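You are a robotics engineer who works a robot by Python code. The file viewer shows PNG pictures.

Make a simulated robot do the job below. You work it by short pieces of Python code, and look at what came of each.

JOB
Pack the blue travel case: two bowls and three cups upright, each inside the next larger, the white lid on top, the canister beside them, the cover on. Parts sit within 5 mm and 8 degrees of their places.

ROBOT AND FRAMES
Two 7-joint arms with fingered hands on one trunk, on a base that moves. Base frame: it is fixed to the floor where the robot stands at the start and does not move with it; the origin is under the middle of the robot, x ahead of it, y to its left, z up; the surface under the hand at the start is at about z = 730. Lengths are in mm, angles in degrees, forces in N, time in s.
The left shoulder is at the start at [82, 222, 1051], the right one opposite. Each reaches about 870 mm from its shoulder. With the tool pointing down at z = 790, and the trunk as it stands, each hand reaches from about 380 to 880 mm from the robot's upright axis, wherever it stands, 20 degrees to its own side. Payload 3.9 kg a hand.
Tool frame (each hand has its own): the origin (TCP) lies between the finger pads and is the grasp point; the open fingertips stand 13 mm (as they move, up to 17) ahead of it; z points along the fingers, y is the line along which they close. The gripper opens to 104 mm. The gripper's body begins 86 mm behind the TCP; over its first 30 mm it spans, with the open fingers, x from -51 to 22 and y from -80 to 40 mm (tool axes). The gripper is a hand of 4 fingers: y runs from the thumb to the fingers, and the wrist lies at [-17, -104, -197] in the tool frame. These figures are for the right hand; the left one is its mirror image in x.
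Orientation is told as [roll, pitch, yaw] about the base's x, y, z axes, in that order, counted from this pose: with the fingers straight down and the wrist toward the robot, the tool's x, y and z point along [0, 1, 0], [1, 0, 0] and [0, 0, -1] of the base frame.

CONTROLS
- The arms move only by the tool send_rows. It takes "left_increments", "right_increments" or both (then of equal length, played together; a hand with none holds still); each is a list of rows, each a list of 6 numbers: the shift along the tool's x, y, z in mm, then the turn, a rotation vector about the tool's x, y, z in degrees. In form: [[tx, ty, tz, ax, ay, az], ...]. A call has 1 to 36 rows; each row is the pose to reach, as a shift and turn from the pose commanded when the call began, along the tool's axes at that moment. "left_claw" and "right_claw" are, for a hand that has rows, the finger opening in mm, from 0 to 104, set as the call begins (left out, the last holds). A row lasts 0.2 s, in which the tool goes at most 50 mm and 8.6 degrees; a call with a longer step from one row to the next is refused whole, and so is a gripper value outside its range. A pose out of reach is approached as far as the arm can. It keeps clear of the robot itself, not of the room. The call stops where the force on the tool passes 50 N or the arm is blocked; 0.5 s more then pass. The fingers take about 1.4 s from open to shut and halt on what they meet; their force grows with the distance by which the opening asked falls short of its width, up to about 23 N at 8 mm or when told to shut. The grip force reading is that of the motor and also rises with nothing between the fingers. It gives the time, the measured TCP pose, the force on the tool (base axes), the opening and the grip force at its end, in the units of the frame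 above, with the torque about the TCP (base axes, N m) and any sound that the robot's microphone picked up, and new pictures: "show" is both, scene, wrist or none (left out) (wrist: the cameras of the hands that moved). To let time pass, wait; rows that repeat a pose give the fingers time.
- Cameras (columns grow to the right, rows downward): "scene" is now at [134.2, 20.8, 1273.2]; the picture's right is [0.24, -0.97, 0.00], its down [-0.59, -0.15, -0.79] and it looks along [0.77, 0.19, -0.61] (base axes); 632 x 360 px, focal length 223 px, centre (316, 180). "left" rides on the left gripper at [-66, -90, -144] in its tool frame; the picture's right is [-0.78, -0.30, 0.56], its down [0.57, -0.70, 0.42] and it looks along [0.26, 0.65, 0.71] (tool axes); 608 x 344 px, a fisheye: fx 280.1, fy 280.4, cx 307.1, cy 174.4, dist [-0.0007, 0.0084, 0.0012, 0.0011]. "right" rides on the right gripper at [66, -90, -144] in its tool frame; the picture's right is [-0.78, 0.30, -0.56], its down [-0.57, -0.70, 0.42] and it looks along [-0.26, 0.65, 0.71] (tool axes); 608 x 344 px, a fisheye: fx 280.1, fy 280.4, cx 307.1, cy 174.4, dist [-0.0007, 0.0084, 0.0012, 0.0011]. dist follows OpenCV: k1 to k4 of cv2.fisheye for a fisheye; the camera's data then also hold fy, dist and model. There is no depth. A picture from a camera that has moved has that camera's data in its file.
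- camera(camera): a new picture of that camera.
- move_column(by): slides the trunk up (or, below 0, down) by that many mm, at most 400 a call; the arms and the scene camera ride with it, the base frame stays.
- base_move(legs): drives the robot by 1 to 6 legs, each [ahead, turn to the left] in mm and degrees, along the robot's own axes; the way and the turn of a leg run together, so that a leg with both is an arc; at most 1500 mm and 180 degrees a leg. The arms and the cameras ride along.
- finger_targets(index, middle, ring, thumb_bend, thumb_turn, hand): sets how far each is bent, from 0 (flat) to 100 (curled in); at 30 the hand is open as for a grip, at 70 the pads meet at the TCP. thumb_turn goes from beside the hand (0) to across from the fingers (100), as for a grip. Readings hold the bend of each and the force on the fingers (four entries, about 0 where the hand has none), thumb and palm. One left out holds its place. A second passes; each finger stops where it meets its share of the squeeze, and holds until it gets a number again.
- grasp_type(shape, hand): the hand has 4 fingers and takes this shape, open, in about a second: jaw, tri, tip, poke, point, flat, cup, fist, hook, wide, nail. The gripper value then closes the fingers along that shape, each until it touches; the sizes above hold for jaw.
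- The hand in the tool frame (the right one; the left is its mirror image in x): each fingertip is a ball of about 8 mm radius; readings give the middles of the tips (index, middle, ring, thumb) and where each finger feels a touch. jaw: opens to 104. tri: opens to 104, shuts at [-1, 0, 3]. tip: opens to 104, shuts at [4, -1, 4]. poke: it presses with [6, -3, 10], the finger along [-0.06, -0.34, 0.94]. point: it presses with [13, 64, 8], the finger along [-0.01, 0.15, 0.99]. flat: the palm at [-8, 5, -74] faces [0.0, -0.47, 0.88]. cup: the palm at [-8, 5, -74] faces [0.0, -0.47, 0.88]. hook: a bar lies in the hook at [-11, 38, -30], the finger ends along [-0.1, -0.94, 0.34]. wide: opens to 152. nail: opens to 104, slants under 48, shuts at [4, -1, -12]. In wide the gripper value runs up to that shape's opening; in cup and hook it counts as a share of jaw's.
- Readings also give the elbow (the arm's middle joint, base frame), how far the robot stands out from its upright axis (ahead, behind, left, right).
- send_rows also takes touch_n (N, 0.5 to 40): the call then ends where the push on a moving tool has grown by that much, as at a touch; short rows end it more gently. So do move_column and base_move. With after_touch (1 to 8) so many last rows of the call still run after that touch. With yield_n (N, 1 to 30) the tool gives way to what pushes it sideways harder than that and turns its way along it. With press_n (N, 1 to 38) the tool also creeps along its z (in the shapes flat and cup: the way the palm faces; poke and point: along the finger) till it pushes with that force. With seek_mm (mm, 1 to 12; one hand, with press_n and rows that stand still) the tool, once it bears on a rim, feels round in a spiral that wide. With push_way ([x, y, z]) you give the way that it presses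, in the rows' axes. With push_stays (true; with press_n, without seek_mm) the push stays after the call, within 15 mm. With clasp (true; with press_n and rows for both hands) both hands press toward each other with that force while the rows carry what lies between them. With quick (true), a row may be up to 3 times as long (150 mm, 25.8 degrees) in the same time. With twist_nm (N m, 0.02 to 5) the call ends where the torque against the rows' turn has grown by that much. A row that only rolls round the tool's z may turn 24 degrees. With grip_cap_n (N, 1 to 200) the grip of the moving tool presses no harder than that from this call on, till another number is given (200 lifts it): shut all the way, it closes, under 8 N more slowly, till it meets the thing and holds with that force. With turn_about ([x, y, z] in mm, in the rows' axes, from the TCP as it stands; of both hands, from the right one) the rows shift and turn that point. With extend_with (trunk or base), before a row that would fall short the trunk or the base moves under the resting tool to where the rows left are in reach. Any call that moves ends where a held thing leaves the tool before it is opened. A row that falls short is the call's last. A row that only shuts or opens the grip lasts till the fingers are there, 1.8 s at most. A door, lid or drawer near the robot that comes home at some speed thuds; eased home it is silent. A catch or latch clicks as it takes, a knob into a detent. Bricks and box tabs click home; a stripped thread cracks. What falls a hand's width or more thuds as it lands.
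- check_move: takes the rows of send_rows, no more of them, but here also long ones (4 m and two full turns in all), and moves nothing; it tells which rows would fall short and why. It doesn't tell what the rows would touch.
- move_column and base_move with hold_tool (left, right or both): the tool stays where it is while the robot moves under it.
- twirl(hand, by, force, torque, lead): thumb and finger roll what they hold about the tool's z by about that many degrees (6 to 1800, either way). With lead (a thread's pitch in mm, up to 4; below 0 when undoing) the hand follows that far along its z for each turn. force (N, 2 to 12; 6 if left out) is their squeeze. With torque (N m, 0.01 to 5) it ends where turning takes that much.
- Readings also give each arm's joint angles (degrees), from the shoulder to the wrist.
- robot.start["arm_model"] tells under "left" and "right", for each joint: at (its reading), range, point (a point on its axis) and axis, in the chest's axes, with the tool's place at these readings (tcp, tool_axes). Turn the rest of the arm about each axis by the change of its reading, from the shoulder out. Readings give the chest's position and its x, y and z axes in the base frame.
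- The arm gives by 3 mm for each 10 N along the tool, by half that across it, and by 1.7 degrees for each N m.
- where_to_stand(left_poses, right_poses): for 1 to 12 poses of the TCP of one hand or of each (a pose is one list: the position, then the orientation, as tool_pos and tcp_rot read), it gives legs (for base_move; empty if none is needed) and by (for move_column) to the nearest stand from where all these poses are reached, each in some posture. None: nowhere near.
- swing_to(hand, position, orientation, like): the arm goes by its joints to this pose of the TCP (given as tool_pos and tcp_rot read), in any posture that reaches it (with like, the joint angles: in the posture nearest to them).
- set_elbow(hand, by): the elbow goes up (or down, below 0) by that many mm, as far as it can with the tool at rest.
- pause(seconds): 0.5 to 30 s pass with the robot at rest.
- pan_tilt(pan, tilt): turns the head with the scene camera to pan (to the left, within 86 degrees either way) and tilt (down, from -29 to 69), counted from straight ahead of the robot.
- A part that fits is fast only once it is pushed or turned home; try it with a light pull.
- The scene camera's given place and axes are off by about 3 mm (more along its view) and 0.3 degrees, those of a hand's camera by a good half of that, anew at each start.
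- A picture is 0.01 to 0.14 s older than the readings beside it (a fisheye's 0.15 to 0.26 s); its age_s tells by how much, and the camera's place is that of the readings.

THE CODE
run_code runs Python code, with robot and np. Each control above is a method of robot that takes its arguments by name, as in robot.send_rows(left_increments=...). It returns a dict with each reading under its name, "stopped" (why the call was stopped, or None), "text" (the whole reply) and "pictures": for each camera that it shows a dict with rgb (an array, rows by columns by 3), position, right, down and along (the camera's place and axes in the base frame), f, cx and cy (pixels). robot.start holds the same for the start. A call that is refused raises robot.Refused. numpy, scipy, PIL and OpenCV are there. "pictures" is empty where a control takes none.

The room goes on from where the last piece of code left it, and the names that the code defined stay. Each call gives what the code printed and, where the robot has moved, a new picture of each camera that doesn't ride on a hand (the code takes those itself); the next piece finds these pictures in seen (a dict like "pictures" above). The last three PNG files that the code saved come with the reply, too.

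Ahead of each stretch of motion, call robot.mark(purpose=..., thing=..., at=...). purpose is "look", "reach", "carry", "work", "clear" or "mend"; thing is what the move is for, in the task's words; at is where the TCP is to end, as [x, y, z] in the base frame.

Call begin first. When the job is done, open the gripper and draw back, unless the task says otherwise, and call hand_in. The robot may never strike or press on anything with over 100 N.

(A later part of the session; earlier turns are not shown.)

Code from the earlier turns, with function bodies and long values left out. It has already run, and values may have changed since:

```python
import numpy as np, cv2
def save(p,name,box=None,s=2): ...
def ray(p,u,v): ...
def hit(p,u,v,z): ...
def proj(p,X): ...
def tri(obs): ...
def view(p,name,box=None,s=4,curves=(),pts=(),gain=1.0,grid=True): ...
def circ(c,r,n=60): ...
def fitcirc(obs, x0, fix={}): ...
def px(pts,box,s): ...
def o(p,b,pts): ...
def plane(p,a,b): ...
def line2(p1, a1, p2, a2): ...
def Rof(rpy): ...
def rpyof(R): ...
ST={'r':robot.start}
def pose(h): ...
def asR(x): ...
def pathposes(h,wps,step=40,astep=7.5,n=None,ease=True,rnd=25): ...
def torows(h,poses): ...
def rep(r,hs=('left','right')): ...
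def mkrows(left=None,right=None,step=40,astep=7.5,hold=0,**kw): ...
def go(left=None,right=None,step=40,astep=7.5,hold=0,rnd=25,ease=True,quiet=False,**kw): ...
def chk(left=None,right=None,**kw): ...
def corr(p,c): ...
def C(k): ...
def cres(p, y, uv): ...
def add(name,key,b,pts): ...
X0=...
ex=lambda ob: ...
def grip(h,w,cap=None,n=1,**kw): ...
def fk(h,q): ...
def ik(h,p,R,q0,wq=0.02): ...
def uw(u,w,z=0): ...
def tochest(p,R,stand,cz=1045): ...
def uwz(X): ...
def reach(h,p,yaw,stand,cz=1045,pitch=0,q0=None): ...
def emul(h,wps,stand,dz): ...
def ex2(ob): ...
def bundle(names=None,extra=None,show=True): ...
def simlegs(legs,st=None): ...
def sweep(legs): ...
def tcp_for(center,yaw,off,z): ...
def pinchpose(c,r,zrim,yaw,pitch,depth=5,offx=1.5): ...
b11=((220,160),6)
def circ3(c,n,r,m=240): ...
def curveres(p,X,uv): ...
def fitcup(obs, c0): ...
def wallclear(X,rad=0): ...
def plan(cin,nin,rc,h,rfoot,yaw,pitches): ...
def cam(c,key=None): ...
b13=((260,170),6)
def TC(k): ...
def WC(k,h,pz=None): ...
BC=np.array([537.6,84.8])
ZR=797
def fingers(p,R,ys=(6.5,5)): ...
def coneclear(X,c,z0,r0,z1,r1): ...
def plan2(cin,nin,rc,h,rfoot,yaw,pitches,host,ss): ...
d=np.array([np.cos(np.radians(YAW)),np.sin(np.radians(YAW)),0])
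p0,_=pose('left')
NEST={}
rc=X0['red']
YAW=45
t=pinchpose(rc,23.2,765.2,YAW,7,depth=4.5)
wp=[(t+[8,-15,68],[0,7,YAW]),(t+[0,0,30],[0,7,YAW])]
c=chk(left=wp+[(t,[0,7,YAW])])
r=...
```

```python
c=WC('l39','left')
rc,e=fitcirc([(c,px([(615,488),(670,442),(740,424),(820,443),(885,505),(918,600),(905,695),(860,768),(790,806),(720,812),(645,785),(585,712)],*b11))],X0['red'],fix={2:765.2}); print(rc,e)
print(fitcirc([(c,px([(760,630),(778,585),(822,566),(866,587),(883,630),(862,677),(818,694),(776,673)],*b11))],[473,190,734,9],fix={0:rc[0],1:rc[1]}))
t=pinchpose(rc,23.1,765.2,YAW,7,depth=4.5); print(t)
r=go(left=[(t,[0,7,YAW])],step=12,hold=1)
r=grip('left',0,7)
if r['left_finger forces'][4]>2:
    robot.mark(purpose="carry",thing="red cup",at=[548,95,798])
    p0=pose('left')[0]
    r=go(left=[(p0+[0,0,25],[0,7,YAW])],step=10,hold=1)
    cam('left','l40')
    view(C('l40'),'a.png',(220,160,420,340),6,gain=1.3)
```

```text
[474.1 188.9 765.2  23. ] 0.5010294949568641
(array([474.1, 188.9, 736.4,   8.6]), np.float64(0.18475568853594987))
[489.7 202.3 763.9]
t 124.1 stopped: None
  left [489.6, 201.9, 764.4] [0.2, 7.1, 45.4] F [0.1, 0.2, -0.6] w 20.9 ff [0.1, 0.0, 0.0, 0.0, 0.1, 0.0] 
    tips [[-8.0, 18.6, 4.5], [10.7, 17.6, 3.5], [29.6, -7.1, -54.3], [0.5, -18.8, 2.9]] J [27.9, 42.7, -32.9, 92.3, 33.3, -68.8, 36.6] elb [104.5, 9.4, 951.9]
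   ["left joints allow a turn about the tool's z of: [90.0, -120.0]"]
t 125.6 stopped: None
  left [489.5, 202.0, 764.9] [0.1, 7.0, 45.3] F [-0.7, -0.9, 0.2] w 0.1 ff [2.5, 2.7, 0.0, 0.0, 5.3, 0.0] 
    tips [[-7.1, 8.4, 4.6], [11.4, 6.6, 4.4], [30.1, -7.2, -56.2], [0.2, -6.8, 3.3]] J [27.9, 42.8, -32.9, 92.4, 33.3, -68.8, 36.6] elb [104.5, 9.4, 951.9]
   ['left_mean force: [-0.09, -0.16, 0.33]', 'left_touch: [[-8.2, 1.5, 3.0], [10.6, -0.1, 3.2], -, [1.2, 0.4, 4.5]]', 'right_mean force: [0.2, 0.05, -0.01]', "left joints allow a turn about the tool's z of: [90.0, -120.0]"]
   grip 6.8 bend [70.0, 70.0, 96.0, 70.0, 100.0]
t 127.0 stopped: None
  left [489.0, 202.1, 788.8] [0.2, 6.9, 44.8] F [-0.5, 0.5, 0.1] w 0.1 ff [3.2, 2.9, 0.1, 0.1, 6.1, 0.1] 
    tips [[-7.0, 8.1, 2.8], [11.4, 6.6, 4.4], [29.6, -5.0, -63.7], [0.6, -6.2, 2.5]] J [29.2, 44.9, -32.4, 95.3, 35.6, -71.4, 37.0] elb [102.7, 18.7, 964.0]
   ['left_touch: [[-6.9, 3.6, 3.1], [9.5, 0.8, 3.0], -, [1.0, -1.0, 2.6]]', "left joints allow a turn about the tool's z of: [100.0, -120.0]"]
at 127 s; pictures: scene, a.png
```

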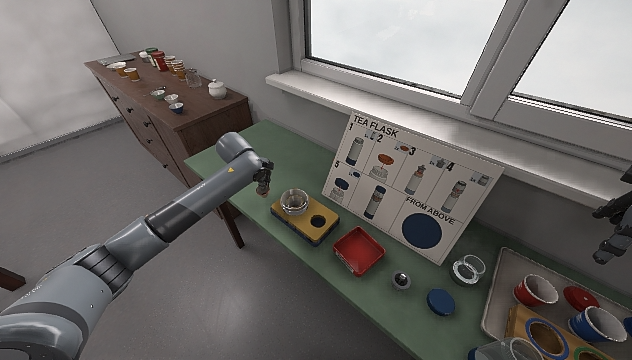

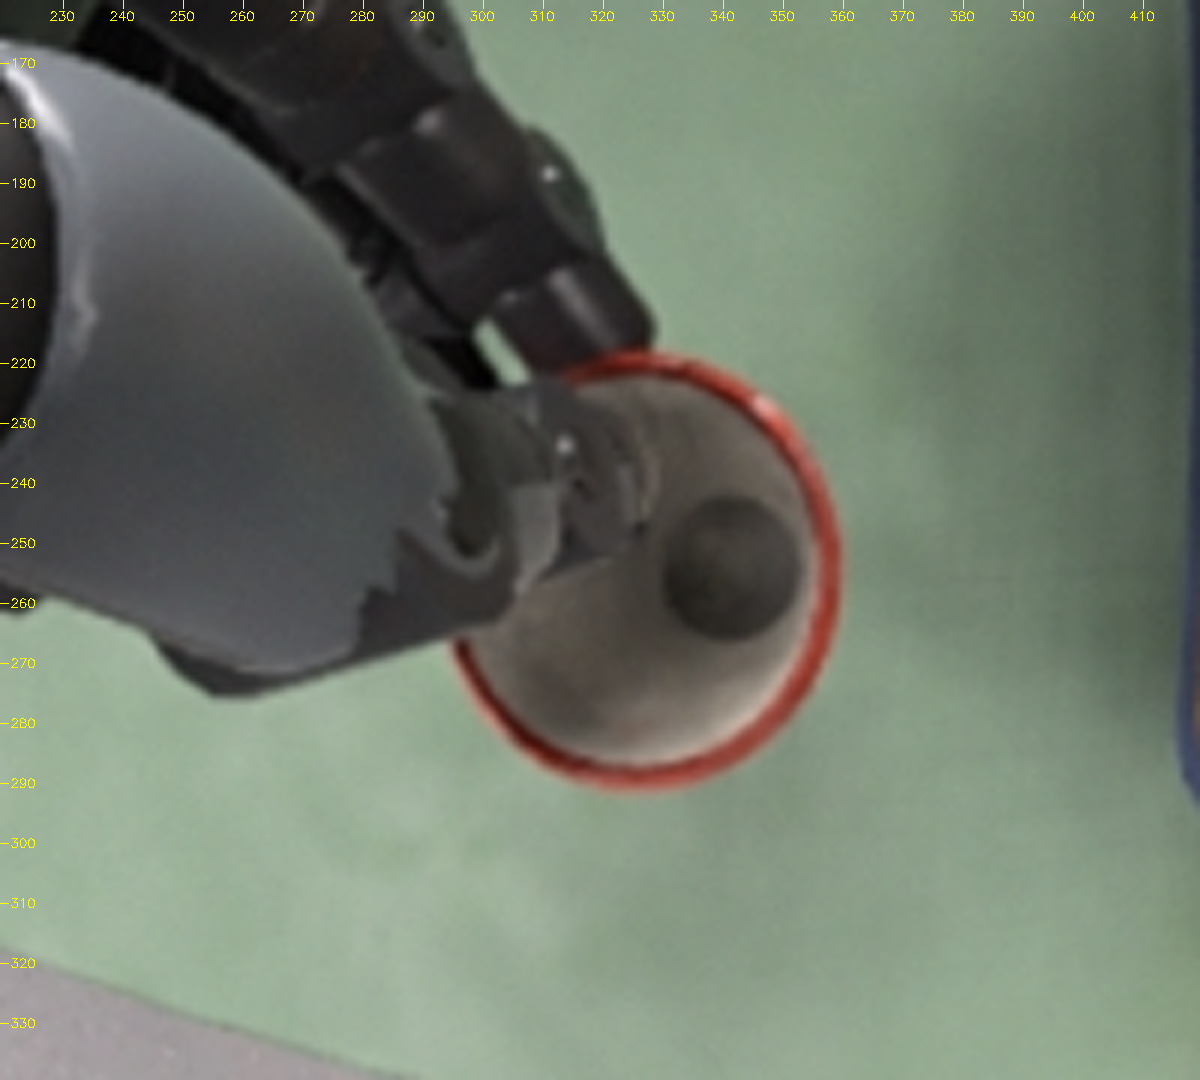

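```python
rr_=px([(562,375),(600,356),(650,350),(725,370),(790,420),(830,490),(843,575),(830,655),(785,732),(715,780),(640,794),(560,780),(495,730),(450,645)],*b11)
rf=px([(662,568),(682,518),(732,496),(782,520),(802,570),(780,622),(732,641),(682,620)],*b11)
cc,cn=fitcup([(WC('l40','left'),23.0,0,rr_),(WC('l40','left'),8.6,30.5,rf)],[474,188,785])
p0,Rh=pose('left'); cin=Rh.T@(cc-p0); nin=Rh.T@cn; print(cin,nin.round(2).tolist())
BC=np.array([537.,83.5])
_f=fingers
fingers=lambda p,R:_f(p,R,(8,6.5))
plan2(cin,nin,23,34.3,10,YAW,(10,7,4),(756,12,786.3,24.2),(13,14.5,16,17.5))
```

```text
rim centre [477.2 186.9 788.4] tilt 7.7 toward -127 rms 0.36
[ -2.5 -18.9   2.7] [-0.02, -0.25, -0.97]
pitch 10 tilt 5 s 13: z 798.5 cup 0.4 finger 1.0 -0.3 drop 8.2 ends -3.2 tcp [544.4  94.4 798.5]
pitch 10 tilt 5 s 14.5: z 799.0 cup 2.0 finger 0.4 -0.0 drop 8.7 ends -1.7 tcp [545.5  95.5 799. ]
pitch 10 tilt 5 s 16: z 799.5 cup 3.6 finger -0.1 0.4 drop 9.2 ends -0.2 tcp [546.6  96.6 799.5]
pitch 10 tilt 5 s 17.5: z 800.5 cup 5.1 finger -0.3 1.4 drop 10.2 ends 1.3 tcp [547.6  97.6 800.5]
pitch 7 tilt 8 s 13: z 798.5 cup 0.4 finger 1.8 -0.0 drop 6.8 ends -1.4 tcp [544.4  94.4 798.5]
pitch 7 tilt 8 s 14.5: z 798.5 cup 1.8 finger 0.8 -0.2 drop 6.8 ends 0.1 tcp [545.5  95.5 798.5]
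pitch 7 tilt 8 s 16: z 798.5 cup 3.2 finger -0.1 -0.2 drop 6.8 ends 1.6 tcp [546.6  96.6 798.5]
pitch 7 tilt 8 s 17.5: z 800.0 cup 3.3 finger -0.0 1.3 drop 8.3 ends 3.1 tcp [547.6  97.6 800. ]
pitch 4 tilt 11 s 13: z 798.5 cup -0.0 finger 2.6 0.2 drop 5.6 ends 0.4 tcp [544.4  94.4 798.5]
pitch 4 tilt 11 s 14.5: z 798.0 cup 1.2 finger 1.3 -0.4 drop 5.1 ends 1.9 tcp [545.5  95.5 798. ]
pitch 4 tilt 11 s 16: z 798.0 cup 2.3 finger 0.2 -0.4 drop 5.1 ends 3.4 tcp [546.6  96.6 798. ]
pitch 4 tilt 11 s 17.5: z 799.0 cup 1.3 finger -0.1 0.7 drop 6.1 ends 4.9 tcp [547.6  97.6 799. ]
at 127 s; pictures: none, as the robot has not moved
```

```python
d=np.array([np.cos(np.radians(YAW)),np.sin(np.radians(YAW)),0]); R_=Rof([0,6,YAW])
t=np.r_[BC,0]+d*14.6+R_[:,0]*1.7; print(t)
wp=[([492,196,850],[0,7,YAW]),(t+[-4,6,858],[0,6,YAW]),(t+[0,0,826],[0,6,YAW])]
r=go(left=wp,step=28,rnd=15,hold=1)
cam('left','l41'); p0,Rh=pose('left')
view(WC('l41','left'),'a.png',(240,160,440,344),6,gain=1.3,curves=[circ([537.3,84.3,ZR],42.8),circ([535.5,81.2,786.3],26.8),circ3(p0+Rh@cin,Rh@nin,23,60)])
```

```text
[546.1  95.    0. ]
t 129.2 stopped: None
  left [547.7, 94.2, 826.1] [0.0, 6.2, 45.2] F [0.2, 0.3, -0.3] w 0.1 ff [3.0, 3.3, 0.1, 0.0, 6.5, 0.0] 
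    tips [[-7.3, 8.7, 3.8], [10.8, 5.7, 4.8], [29.6, -5.0, -63.7], [-0.2, -7.0, 2.5]] J [32.6, 37.7, -38.7, 106.1, 27.2, -83.6, 50.4] elb [141.0, 8.8, 945.6]
   ['left_touch: [[-7.5, 1.6, 3.4], [10.1, 0.1, 4.1], -, [1.0, 0.3, 4.0]]', "left joints allow a turn about the tool's z of: [150.0, -140.0]"]
at 129 s; pictures: scene, a.png
```

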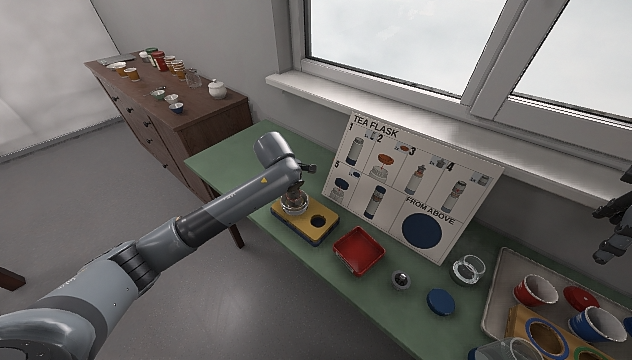

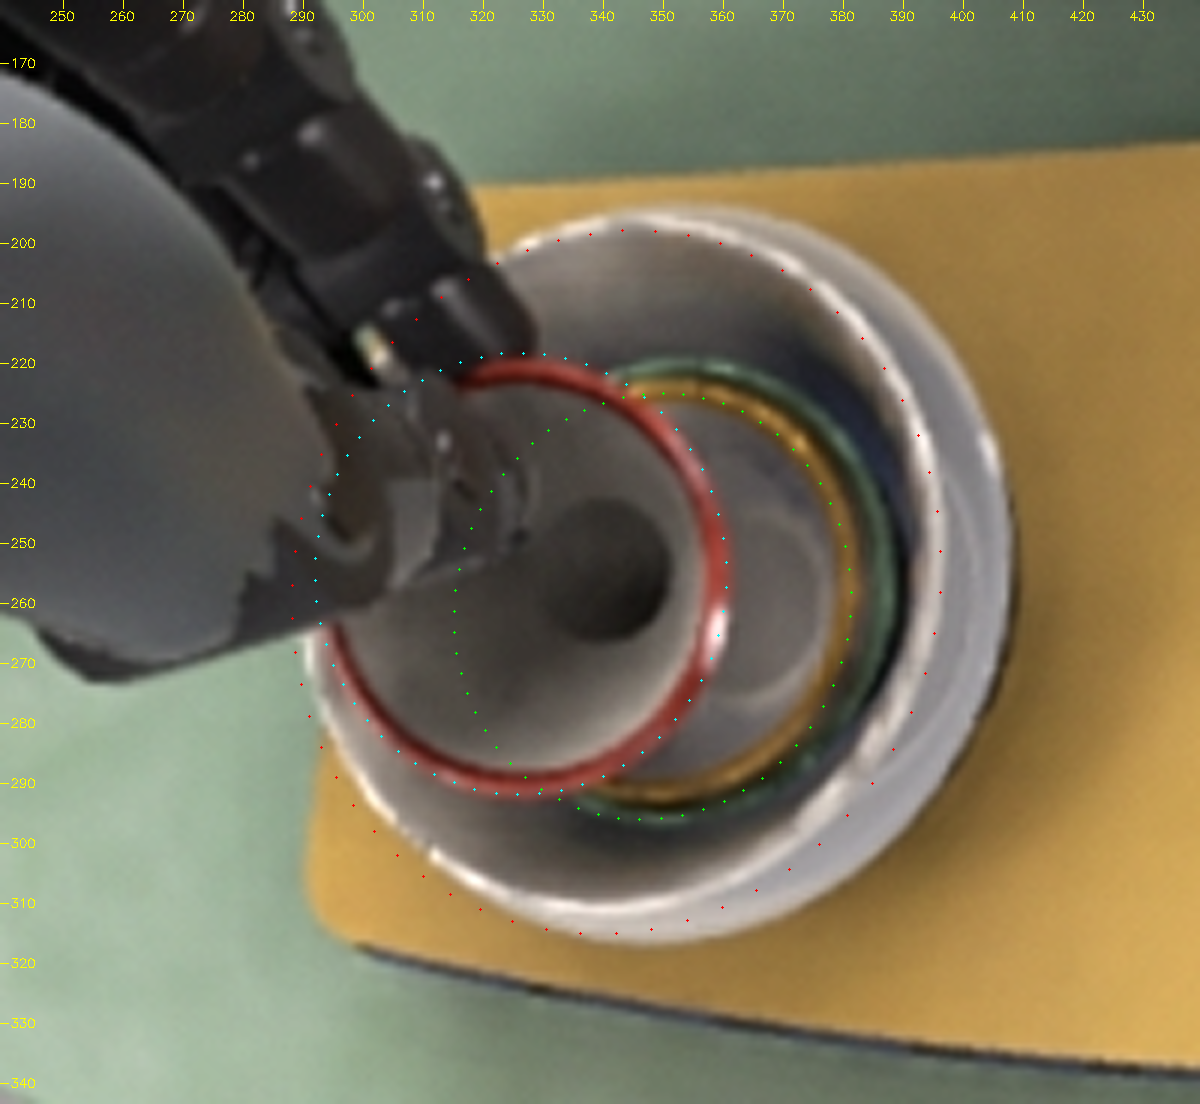

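```python
p0,_=pose('left')
r=go(left=[([p0[0]-0.2,p0[1]+0.6,807],[0,6,YAW])],step=12,quiet=True)
p1,_=pose('left'); print(p1)
r=go(left=[([p1[0],p1[1],798.3],[0,6,YAW])],step=2.5,touch_n=1.8,ease=False)
cam('left','l42')
view(WC('l42','left'),'a.png',(240,160,440,344),6,gain=1.3,curves=[circ([537.3,84.3,ZR],42.8),circ([535.5,81.2,786.3],26.8)])
```

```text
[546.   95.1 806.2]
t 131.3 stopped: None
  left [546.2, 95.3, 798.7] [0.0, 6.1, 45.4] F [0.2, 0.3, 0.7] w 0.1 ff [3.0, 4.6, 0.0, 0.1, 6.5, 0.0] 
    tips [[-7.3, 8.7, 3.8], [10.8, 5.7, 4.8], [29.6, -5.0, -63.7], [-0.2, -7.0, 2.5]] J [31.5, 37.7, -40.9, 103.9, 25.8, -79.8, 51.2] elb [136.1, 2.4, 944.5]
   ['left_touch: [[-7.0, 2.1, 4.9], [10.3, 0.6, 2.9], -, [2.1, 0.5, 2.8]]', "left joints allow a turn about the tool's z of: [140.0, -60.0]"]
at 131 s; pictures: scene, a.png
```

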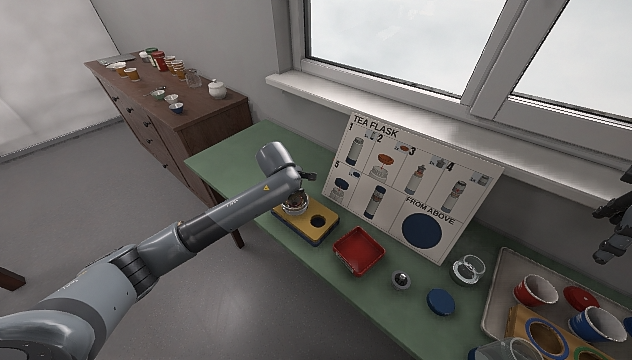

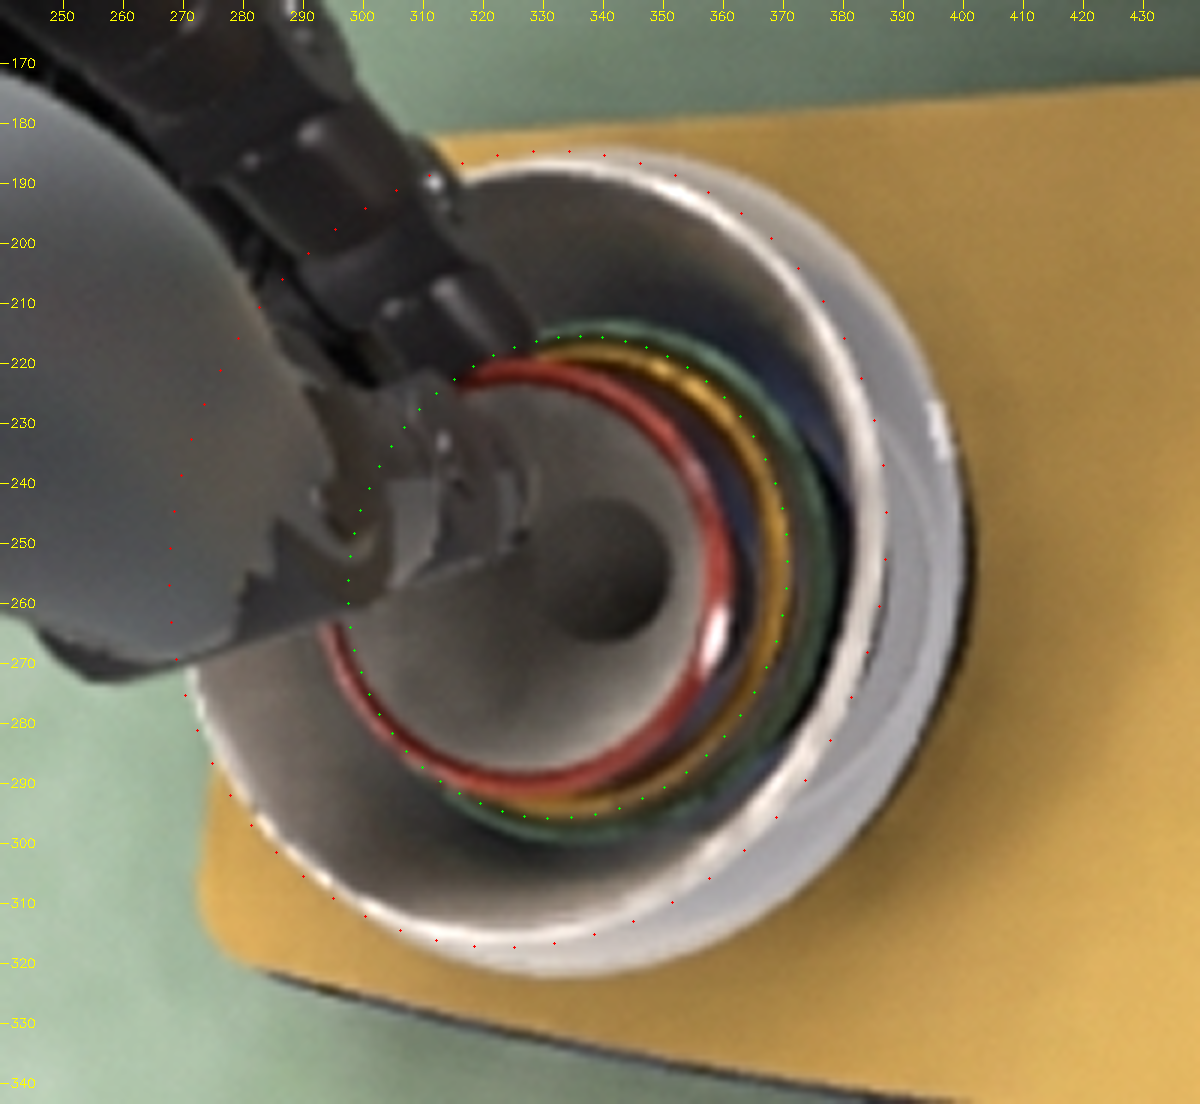

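```python
robot.mark(purpose="clear",thing="red cup",at=[547,96,838])
r=robot.finger_targets(index=68,middle=69,thumb_bend=63,hand='left'); ST['r']=r; rep(r,['left'])
p0,_=pose('left')
r=go(left=[(p0+d*1+[0,0,6],[0,6,YAW]),(p0+d*2+[0,0,38],[0,6,YAW])],step=9,rnd=0,hold=1)
cam('left','l43')
view(WC('l43','left'),'a.png',(260,170,460,344),6,gain=1.3,curves=[circ([537.3,84.3,ZR],42.8),circ([535.5,81.2,786.3],26.8),circ([537,83,790],23)])
```

```text
t 132.4 stopped: None
  left [545.7, 95.3, 798.7] [0.1, 6.1, 45.4] F [0.5, -0.3, 0.0] w 13.0 ff [0.0, 0.5, 0.0, 0.1, 0.1, 0.0] 
    tips [[-8.0, 10.6, 5.0], [10.6, 7.2, 4.5], [29.6, -5.0, -63.7], [1.7, -14.8, 2.2]] J [31.4, 37.8, -41.0, 103.9, 25.8, -79.9, 51.3] elb [132.6, 5.2, 943.7]
   ['left_mean force: [-0.09, -0.65, 0.77]', 'left_touch: [-, [12.8, 25.7, 2.3], -, -]', 'right_mean force: [0.05, -0.04, 0.01]']
t 134.2 stopped: None
  left [548.3, 96.6, 837.7] [-0.5, 6.1, 44.7] F [-0.1, -0.3, -0.5] w 15.1 ff [0.0, 0.0, 0.1, 0.1, 0.0, 0.0] 
    tips [[-8.0, 10.6, 5.0], [9.6, 9.3, 2.9], [29.6, -5.0, -63.7], [1.3, -17.3, 2.5]] J [33.7, 38.5, -38.2, 106.6, 29.1, -84.0, 50.1] elb [138.8, 11.0, 954.2]
   ["left joints allow a turn about the tool's z of: [150.0, -130.0]"]
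at 134 s; pictures: scene, a.png
```

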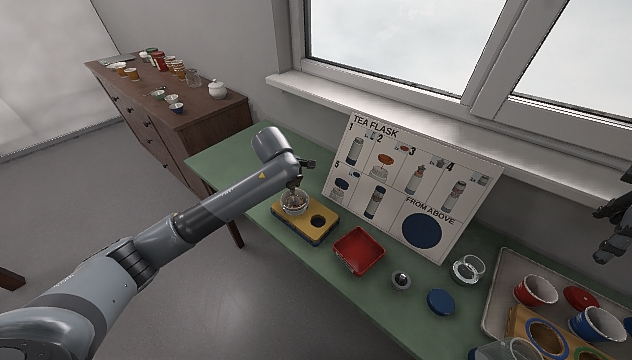

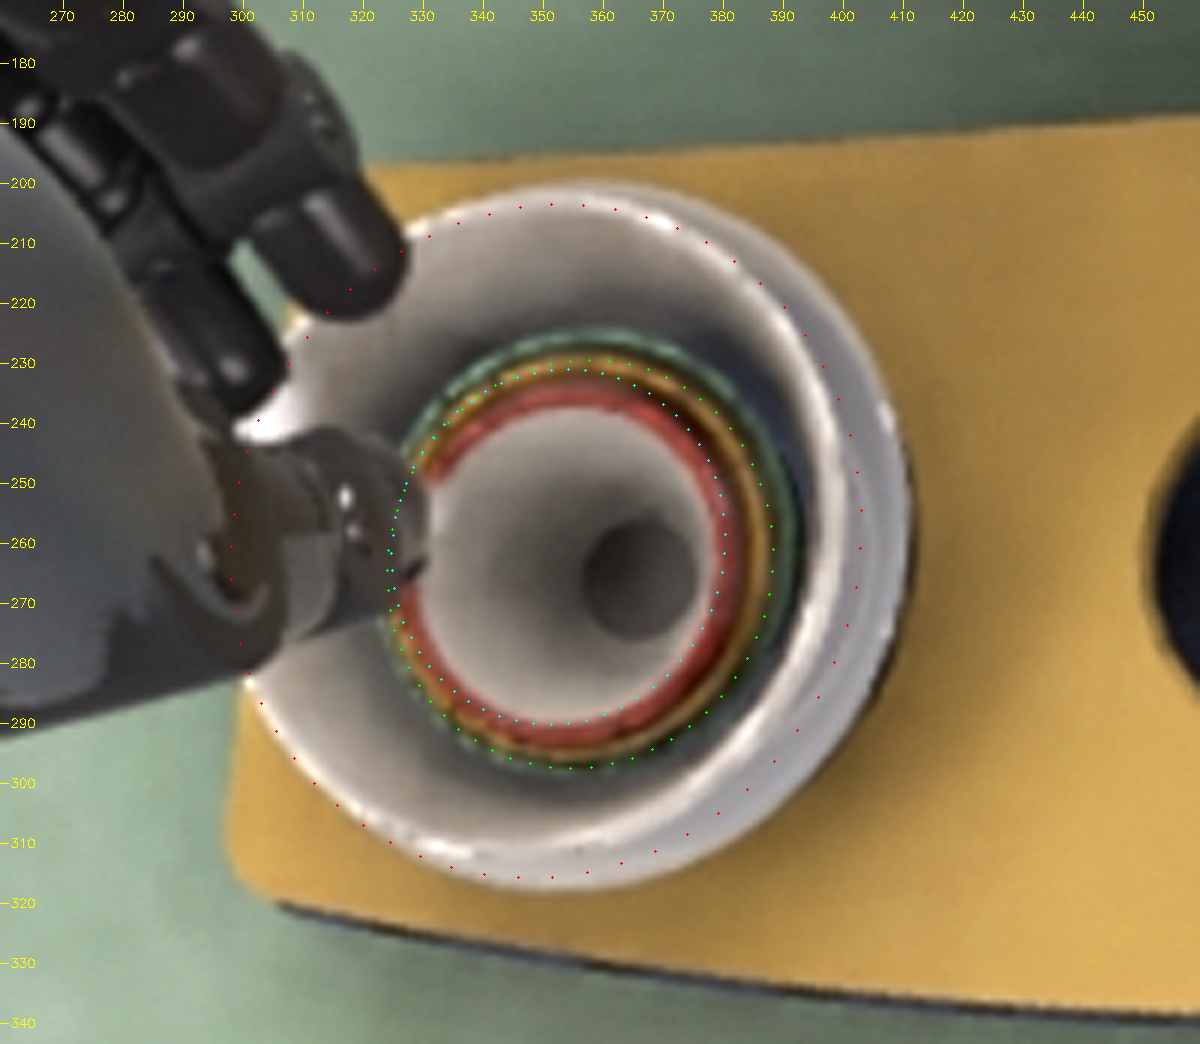

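```python
c=WC('l43','left')
for n_,uv,z,r_ in [('red',[(425,465),(470,413),(530,385),(580,381),(650,400),(710,460),(742,550),(732,635),(690,705),(620,742),(560,749),(480,726),(425,672),(398,600)],790,23.0),
                ('rfloor',[(582,580),(600,537),(642,520),(683,542),(698,582),(678,625),(638,641),(597,622)],759,8.6),
                ('yellow',[(420,455),(470,395),(530,360),(590,351),(660,370),(730,435),(768,530),(762,620),(720,700),(640,750),(570,762),(490,740)],786,26.8),
                ('green',[(405,445),(460,375),(530,337),(600,327),(680,347),(750,410),(792,500),(793,590),(570,773),(480,752),(410,685),(380,620)],780,30.4),
                ('white',[(410,226),(480,196),(560,186),(660,208),(750,262),(812,345),(845,450),(845,570),(812,680),(745,775),(640,845),(520,866),(420,850),(320,785),(245,680)],797,42.8),
                ('glass',[(600,178),(700,198),(790,258),(865,355),(905,470),(908,590),(875,700),(800,805),(690,873),(560,894),(460,878)],790.6,46.5)]:
    a=fitcirc([(c,px(uv,*b13))],[537,83,z,r_],fix={2:z})[0]; b=fitcirc([(c,px(uv,*b13))],[537,83,z,r_],fix={3:r_})[0]; NEST[n_]=a; print(n_,a,b)
view(c,'a.png',(280,150,608,344),4.7,gain=1.3,curves=[circ(X0['well2'][:3],X0['well2'][3]),circ(X0['well'][:3],X0['well'][3])])
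```

```text
red [535.   80.8 790.   23.9] [535.3  77.6 797.8  23. ]
rfloor [534.8  81.3 759.    8.8] [534.9  79.6 764.    8.6]
yellow [536.1  81.7 786.   26.9] [536.1  81.4 786.5  26.8]
green [537.1  83.9 780.   30.3] [537.1  84.3 779.1  30.4]
white [538.6  86.2 797.   43.4] [538.7  85.1 799.5  42.8]
glass [538.3  83.4 790.6  46.6] [538.3  83.1 791.1  46.5]
at 134 s; pictures: a.png
```

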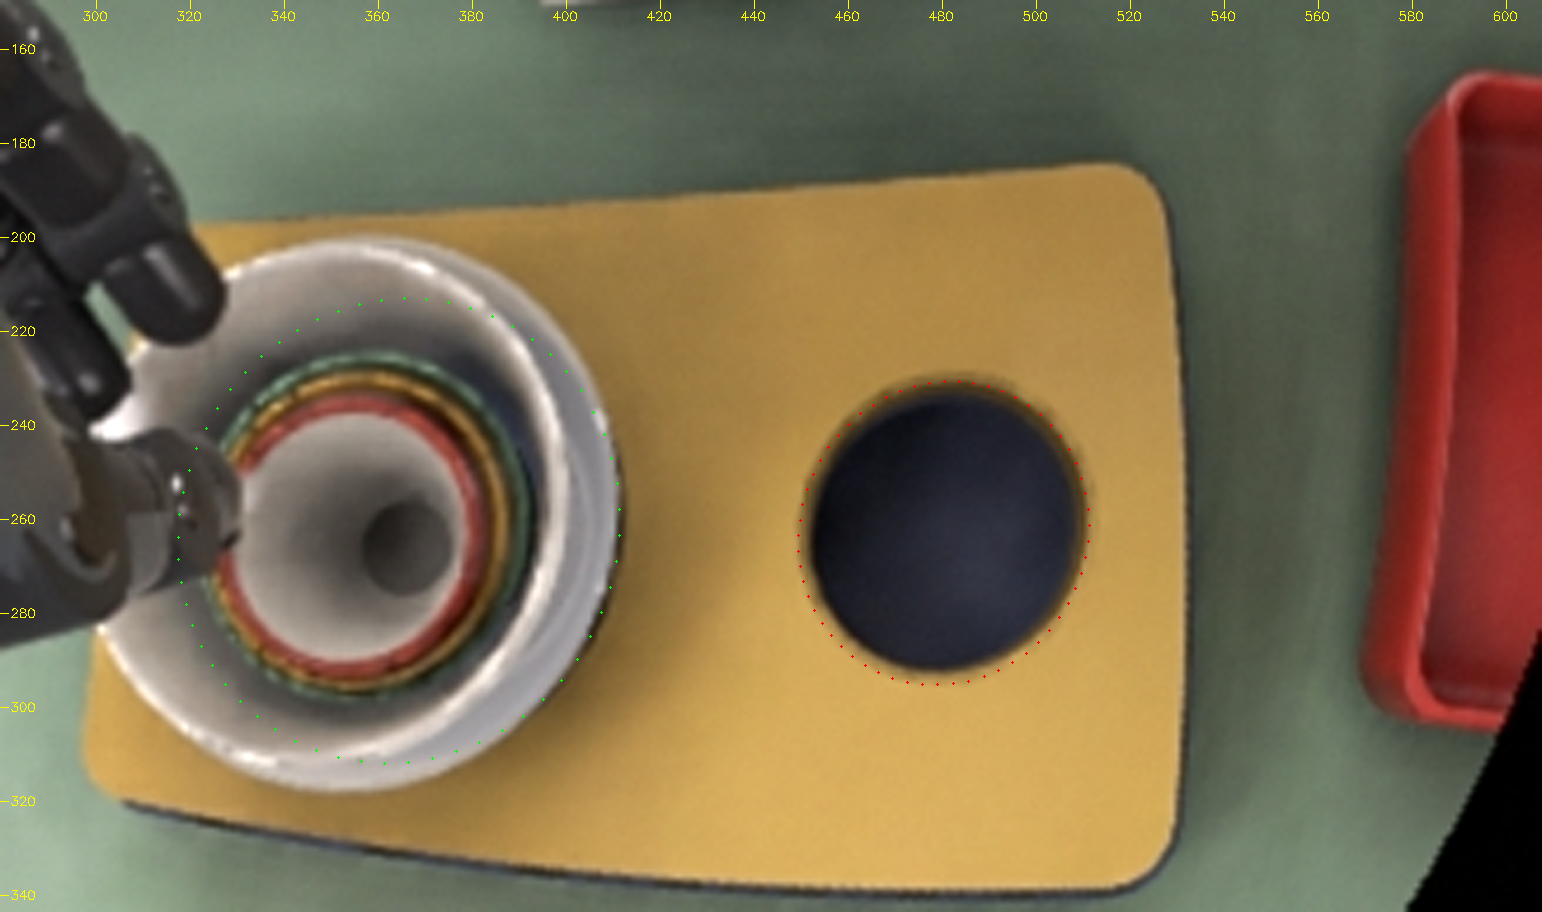

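```python
from scipy.ndimage import map_coordinates
def edgepts(p,X,feat,span=3.0,sign=1,minamp=8,mask=None):
    uv=proj(p,X); ctr=uv.mean(0); im=feat(p['rgb'].astype(float)); out=[]
    m=len(uv); s=np.arange(-span,span+.01,0.1)
    for i in range(m):
        if mask is not None and not mask(uv[i]): continue
        t=uv[(i+1)%m]-uv[i-1]; n=np.array([t[1],-t[0]]); n/=np.linalg.norm(n)
        if n@(uv[i]-ctr)<0: n=-n
        q=uv[i]+s[:,None]*n
        v=map_coordinates(im,[q[:,1],q[:,0]],order=3,mode='nearest'); gr=sign*(v[10:]-v[:-10]); j=gr.argmax()
        if gr[j]>minamp and 0<j<len(gr)-1: out.append(q[j+5])
    return np.array(out)
red=lambda im: im[...,0]-im[...,1]
lum=lambda im: im[...,1]
for k,cam_,x0,mask in [('l39',C('l39'),[474.1,188.9,765.2,20.3],lambda q:not(q[0]<324 and 240<q[1]<280)),('l43',WC('l43','left'),[535,80.8,790,20.8],lambda q:not(q[0]<334 and 246<q[1]<270))]:
    pts=edgepts(cam_,circ(x0[:3],x0[3],60),lum,sign=-1,minamp=5,mask=mask)
    f=fitcirc([(cam_,pts)],x0,fix={2:x0[2]}); print(k,len(pts),f)
    if k=='l39': rin=f[0][3]
    else: print('  with r fixed',fitcirc([(cam_,pts)],x0,fix={3:rin}))
cam('scene','s43')
view(C('s43'),'a.png',(270,175,320,222),22,gain=1.5,curves=[circ([537.6,84.1,790],23),circ([537.6,84.1,797],42.8)])
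```

```text
l39 44 (array([473.2, 189.3, 765.2,  20.2]), np.float64(0.1738152282462444))
l43 52 (array([535. ,  80.9, 790. ,  20.5]), np.float64(0.17707250509724792))
  with r fixed (array([535. ,  79.8, 792.5,  20.2]), np.float64(0.1770725051052439))
at 134 s; pictures: a.png
```

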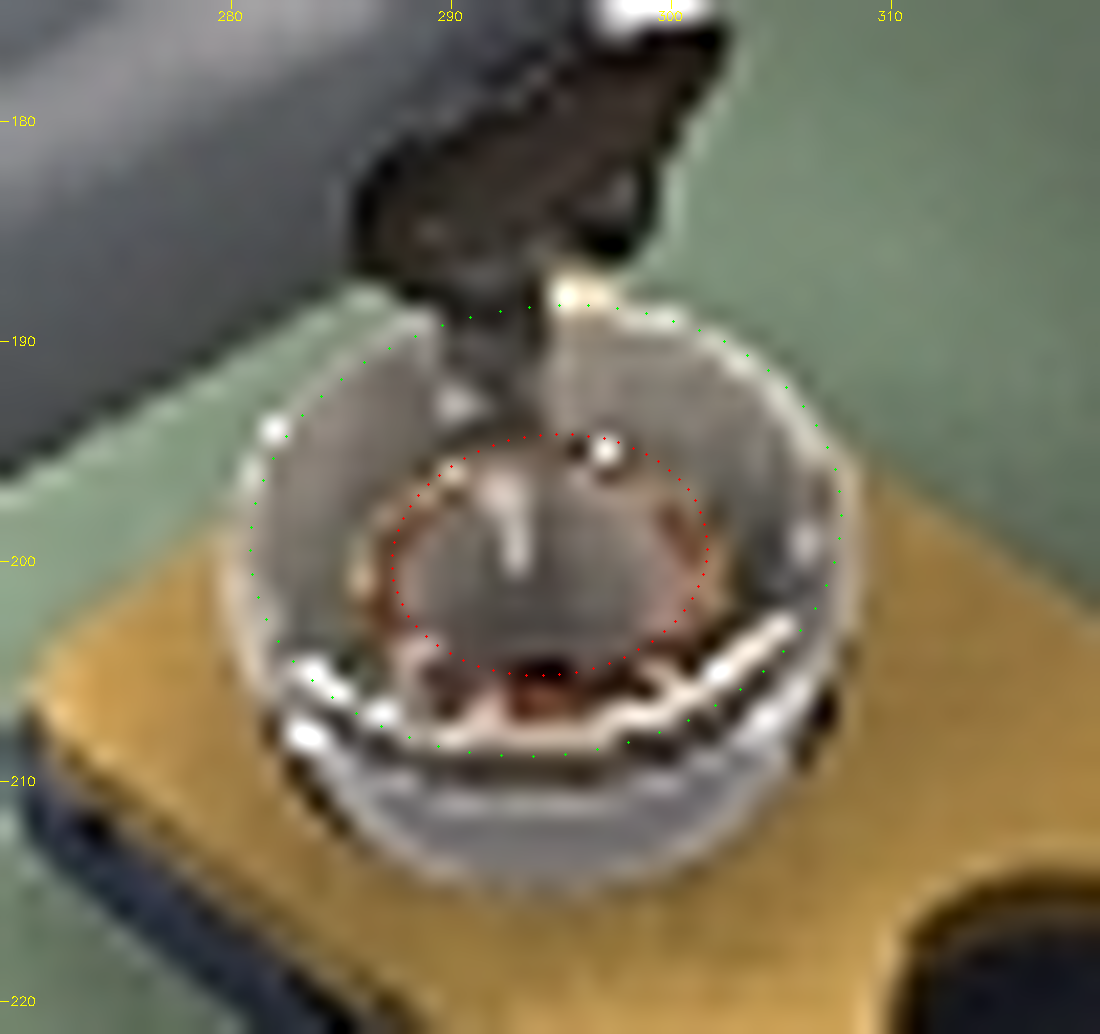

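```python
robot.mark(purpose="work",thing="red cup, to the nest's middle",at=[495,41,790])
r=robot.grasp_type(shape='point',hand='left'); ST['r']=r; rep(r,['left']); print(r['left_bend'])
cam('left','l44'); cam('scene','s44')
view(WC('l44','left'),'a.png',(150,80,460,344),4,gain=1.5)
view(C('s44'),'b.png',(240,130,340,230),10,gain=1.5)
```

```text
t 135.8 stopped: None
  left [548.4, 96.5, 837.6] [-0.5, 6.1, 44.7] F [0.2, -0.3, -0.2] w 0.2 ff [0.0, 0.0, 0.1, 0.0, 0.0, 0.0] 
    tips [[-12.9, 67.3, -1.7], [10.5, -8.6, -49.9], [30.2, -9.9, -58.1], [-20.0, 32.1, -27.1]] J [33.7, 38.5, -38.2, 106.6, 29.1, -84.1, 50.1] elb [138.8, 11.0, 954.2]
[26.0, 96.0, 98.0, 96.0, 84.0]
at 136 s; pictures: scene, a.png, b.png
```

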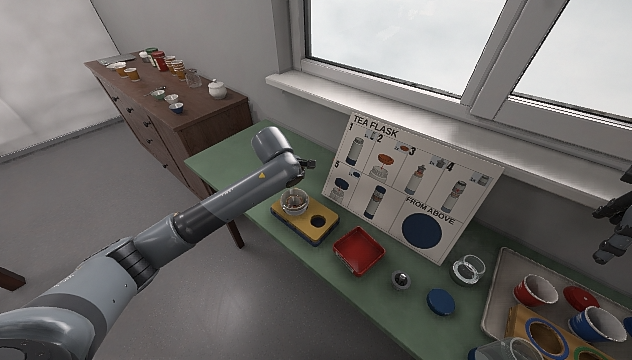

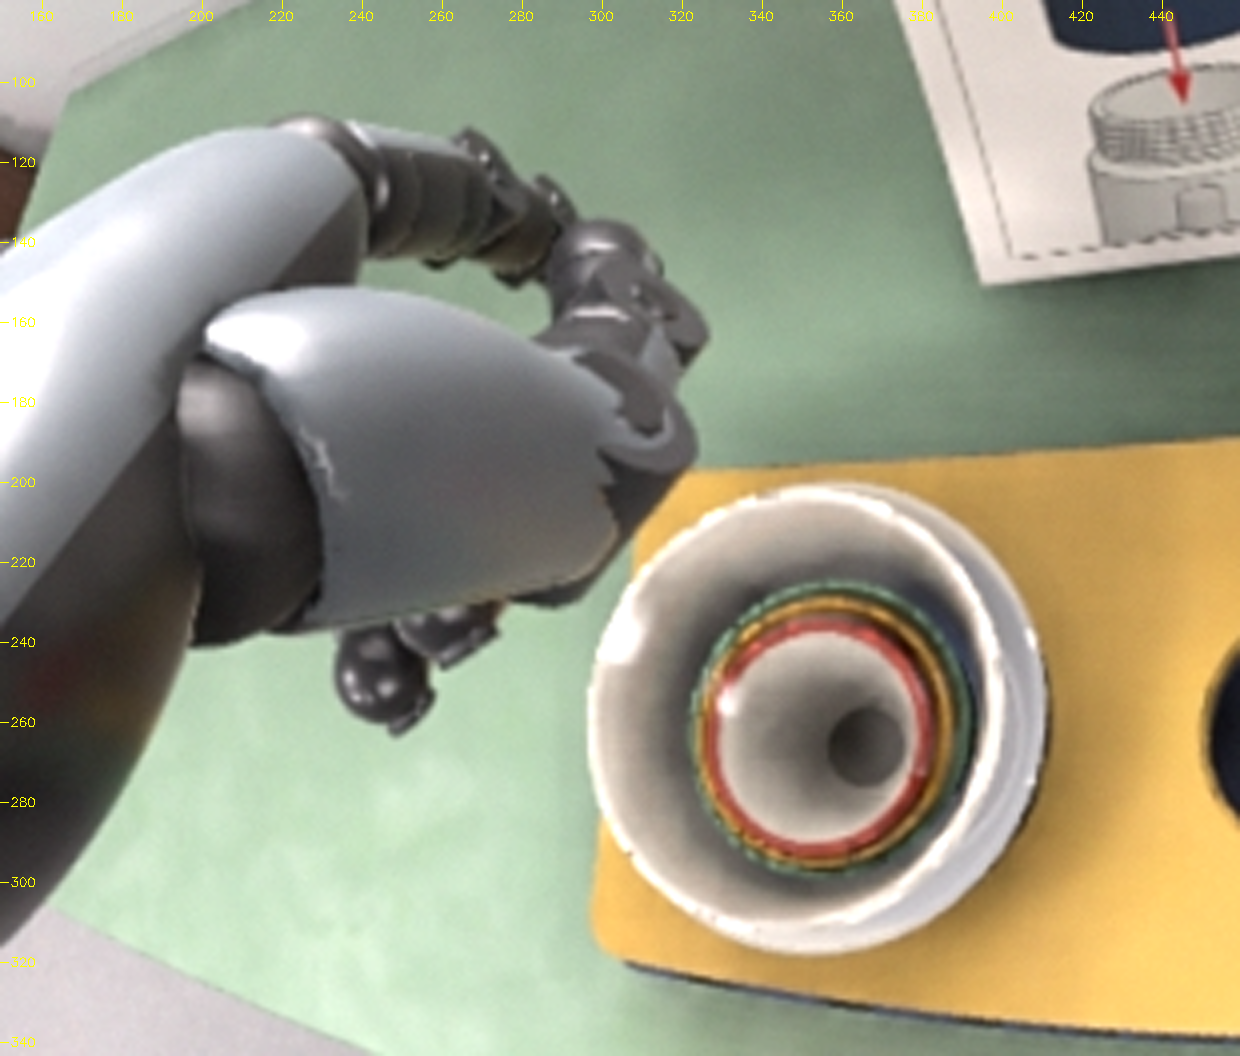

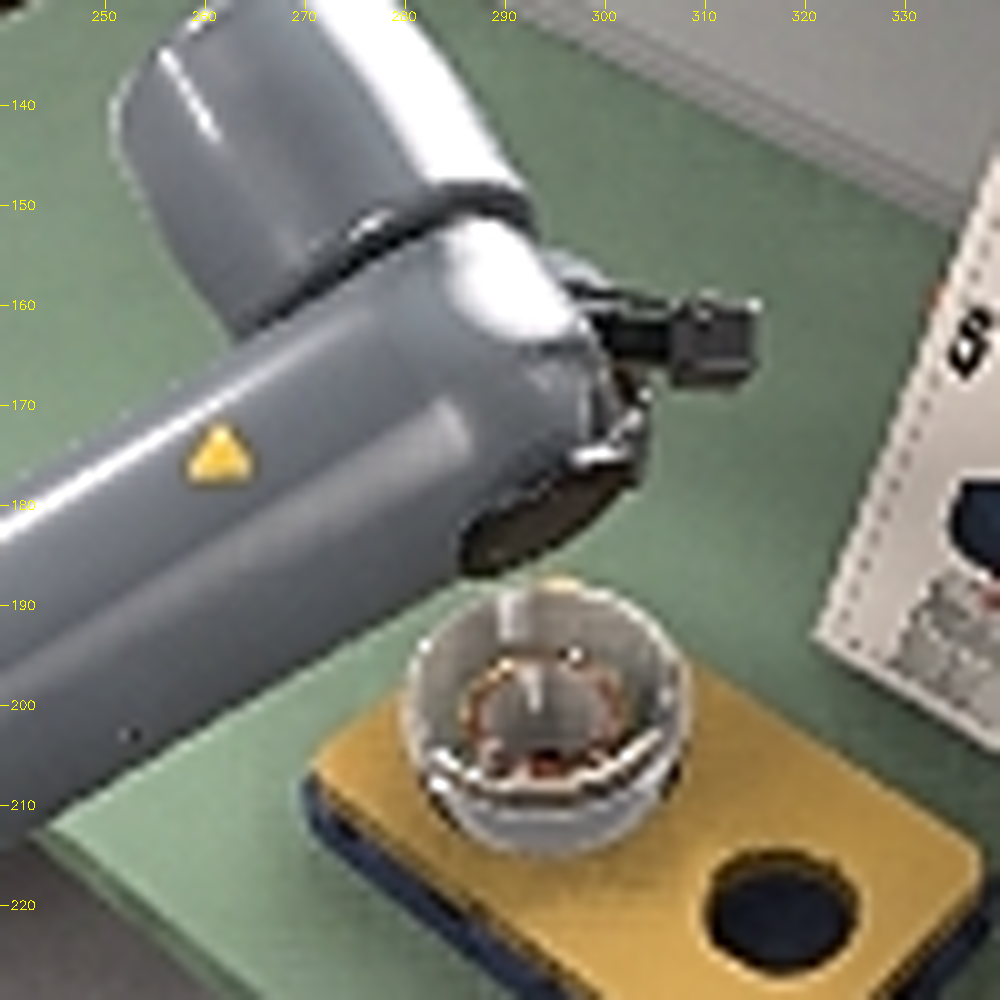

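```python
r=robot.finger_targets(thumb_bend=40,thumb_turn=98,hand='left'); ST['r']=r; rep(r,['left']); print(r['left_bend'])
tipv=np.array(r['left_fingertips'][0]); R_=Rof([0,20,45])
redc=np.array([534.2,80.6,0])
def tiptcp(c,z): return np.array([c[0],c[1],z])-R_@tipv
wp=[(tiptcp(redc,822),[0,20,45]),(tiptcp(redc,803),[0,20,45])]
c=chk(left=wp)
if 'every row' in c['text']:
    r=go(left=wp,step=22,astep=5,rnd=12,hold=1)
    cam('left','l45'); p0,Rh=pose('left'); tipw=p0+Rh@np.array(r['left_fingertips'][0]); print(tipw)
    view(WC('l45','left'),'a.png',(230,80,420,260),6.5,gain=1.5,curves=[circ([*redc[:2],791],20.3),circ([*redc[:2],760],8.6),circ3(tipw,tipw-WC('l45','left')['position'],8,40)])
```

```text
t 137.1 stopped: None
  left [548.4, 96.6, 837.5] [-0.5, 6.1, 44.7] F [0.0, 0.2, 1.5] w 41.2 ff [0.1, 0.0, 0.0, 0.1, 0.1, 0.0] 
    tips [[-12.6, 62.8, 0.7], [11.5, -6.5, -56.4], [30.0, -9.1, -60.2], [-9.9, 6.3, -3.7]] J [33.7, 38.5, -38.2, 106.6, 29.1, -84.0, 50.1] elb [138.8, 11.0, 954.2]
   ['left_mean force: [-0.05, -0.06, 0.19]', 'right_mean force: [-0.09, 0.03, 0.36]']
[30.0, 100.0, 100.0, 84.0, 96.0]
every row is in reach
left fingertips at the last pose, as now bent (base frame): [[534.0, 81.0, 804.0], [484.0, 65.0, 880.0], [470.0, 78.0, 886.0], [496.0, 47.0, 826.0]]
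t 139.0 stopped: None
  left [483.5, 48.1, 824.5] [-0.1, 19.9, 44.8] F [0.0, 0.3, 1.1] w 80.4 ff [0.0, 0.1, 0.1, 0.1, 0.0, 0.0] 
    tips [[-12.6, 62.8, 0.7], [11.5, -6.5, -56.4], [30.0, -9.1, -60.2], [-5.7, -31.8, 4.9]] J [28.5, 40.3, -35.0, 114.9, 38.5, -97.0, 50.7] elb [114.2, 4.9, 944.0]
   ["left joints allow a turn about the tool's z of: [160.0, -150.0]"]
[534.1  80.6 802.5]
at 139 s; pictures: scene, a.png
```

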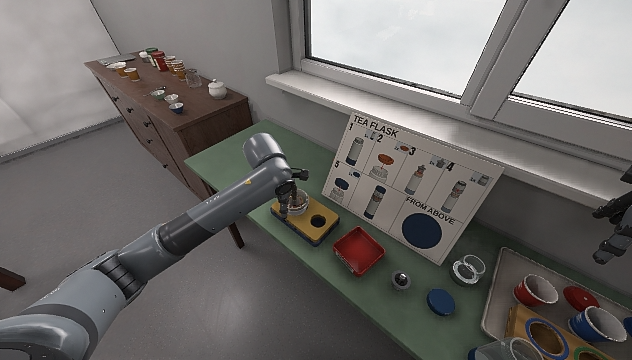

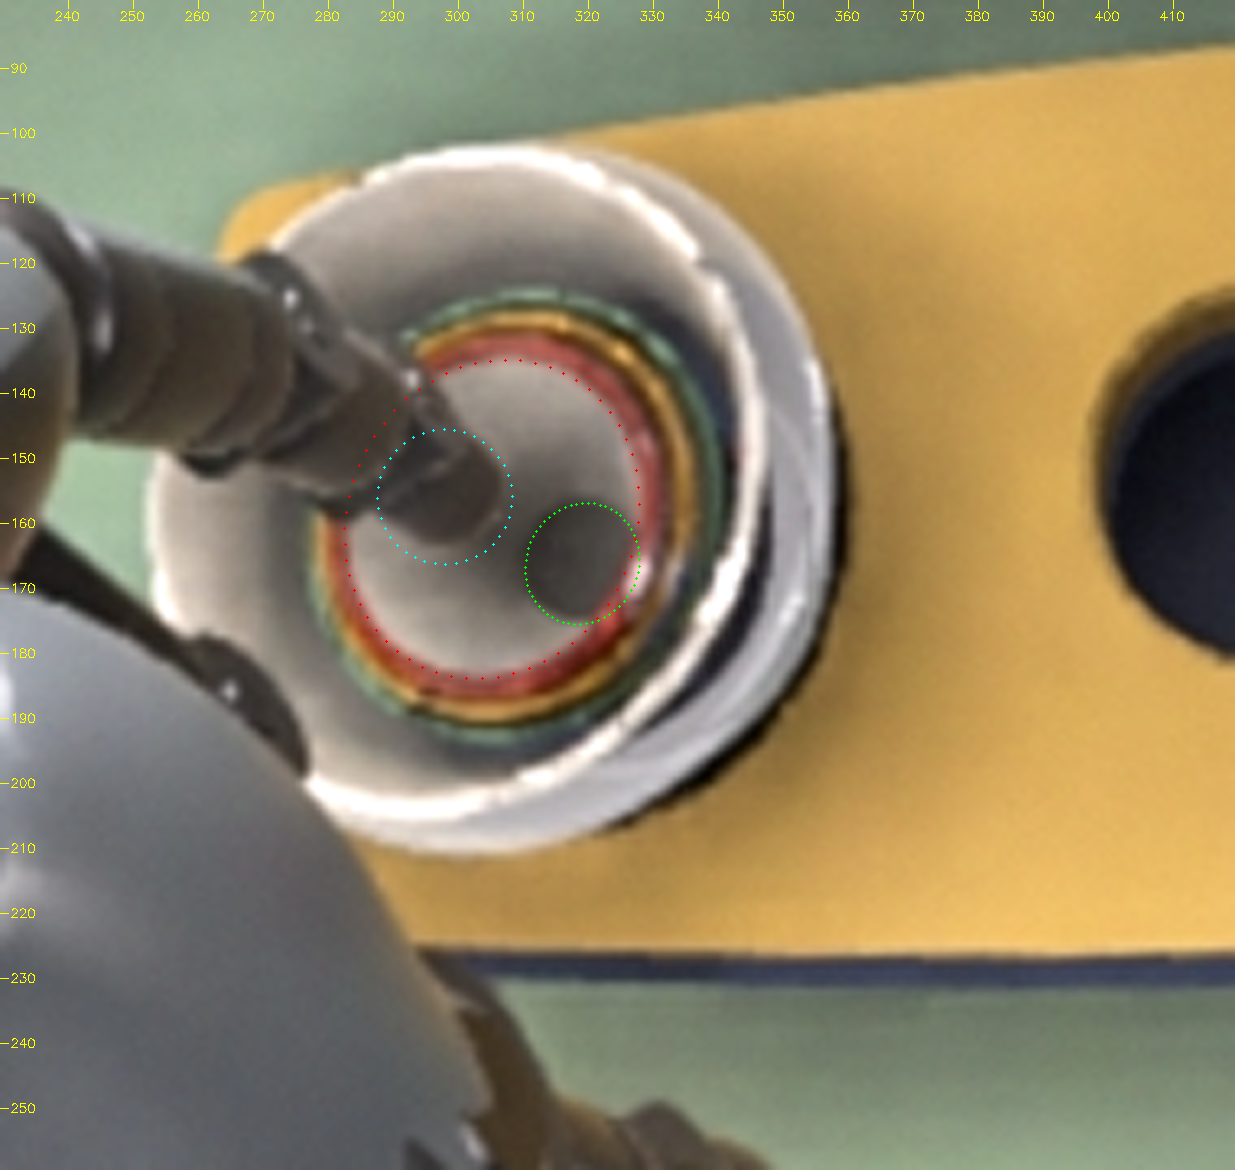

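```python
r=go(left=[(tiptcp(redc,776),[0,20,45])],step=5,touch_n=1.5,ease=False)
if not r['stopped']:
    r=go(left=[(tiptcp(redc,762),[0,20,45])],step=1.5,touch_n=1.5,ease=False)
p0,Rh=pose('left'); tipw=p0+Rh@np.array(r['left_fingertips'][0]); print(tipw)
cam('left','l46')
view(WC('l46','left'),'a.png',(210,60,400,240),6.5,gain=1.5,curves=[circ([*redc[:2],791],20.3),circ([537.6,85.5,797],43)])
```

```text
t 140.6 stopped: None
  left [482.9, 49.1, 798.1] [-0.1, 19.9, 44.8] F [0.1, -0.1, -0.6] w 96.9 ff [0.1, 0.1, 0.1, 0.0, 0.0, 0.0] 
    tips [[-12.6, 62.8, 0.7], [11.5, -6.5, -56.4], [30.0, -9.1, -60.2], [-3.6, -49.0, 3.5]] J [26.8, 40.0, -36.8, 112.9, 36.4, -93.6, 50.2] elb [109.7, -1.8, 940.5]
   ["left joints allow a turn about the tool's z of: [160.0, -150.0]"]
t 143.1 stopped: stopped in row 10 (left hand): the force on the tool changed by as much as was asked; the commanded pose now lies on the row's line, as far along as the tool got
  left [482.9, 48.9, 786.5] [0.4, 19.9, 45.4] F [0.2, 0.3, 0.4] w 98.0 ff [0.5, 0.0, 0.0, 0.0, 0.1, 0.0] 
    tips [[-12.6, 62.8, 0.7], [11.5, -6.5, -56.4], [30.0, -9.1, -60.2], [-3.2, -50.0, 3.8]] J [26.2, 39.6, -37.8, 112.1, 35.1, -92.5, 50.6] elb [109.8, -3.6, 936.0]
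   ['left_touch: [[-13.7, 69.1, 5.3], -, -, -]', "left joints allow a turn about the tool's z of: [160.0, -150.0]", "stopped in row 10 (left hand): the force on the tool changed by as much as was asked; the commanded pose now lies on the row's line, as far along as the tool got"]
[533.1  81.9 764.4]
at 143 s; pictures: scene, a.png
```

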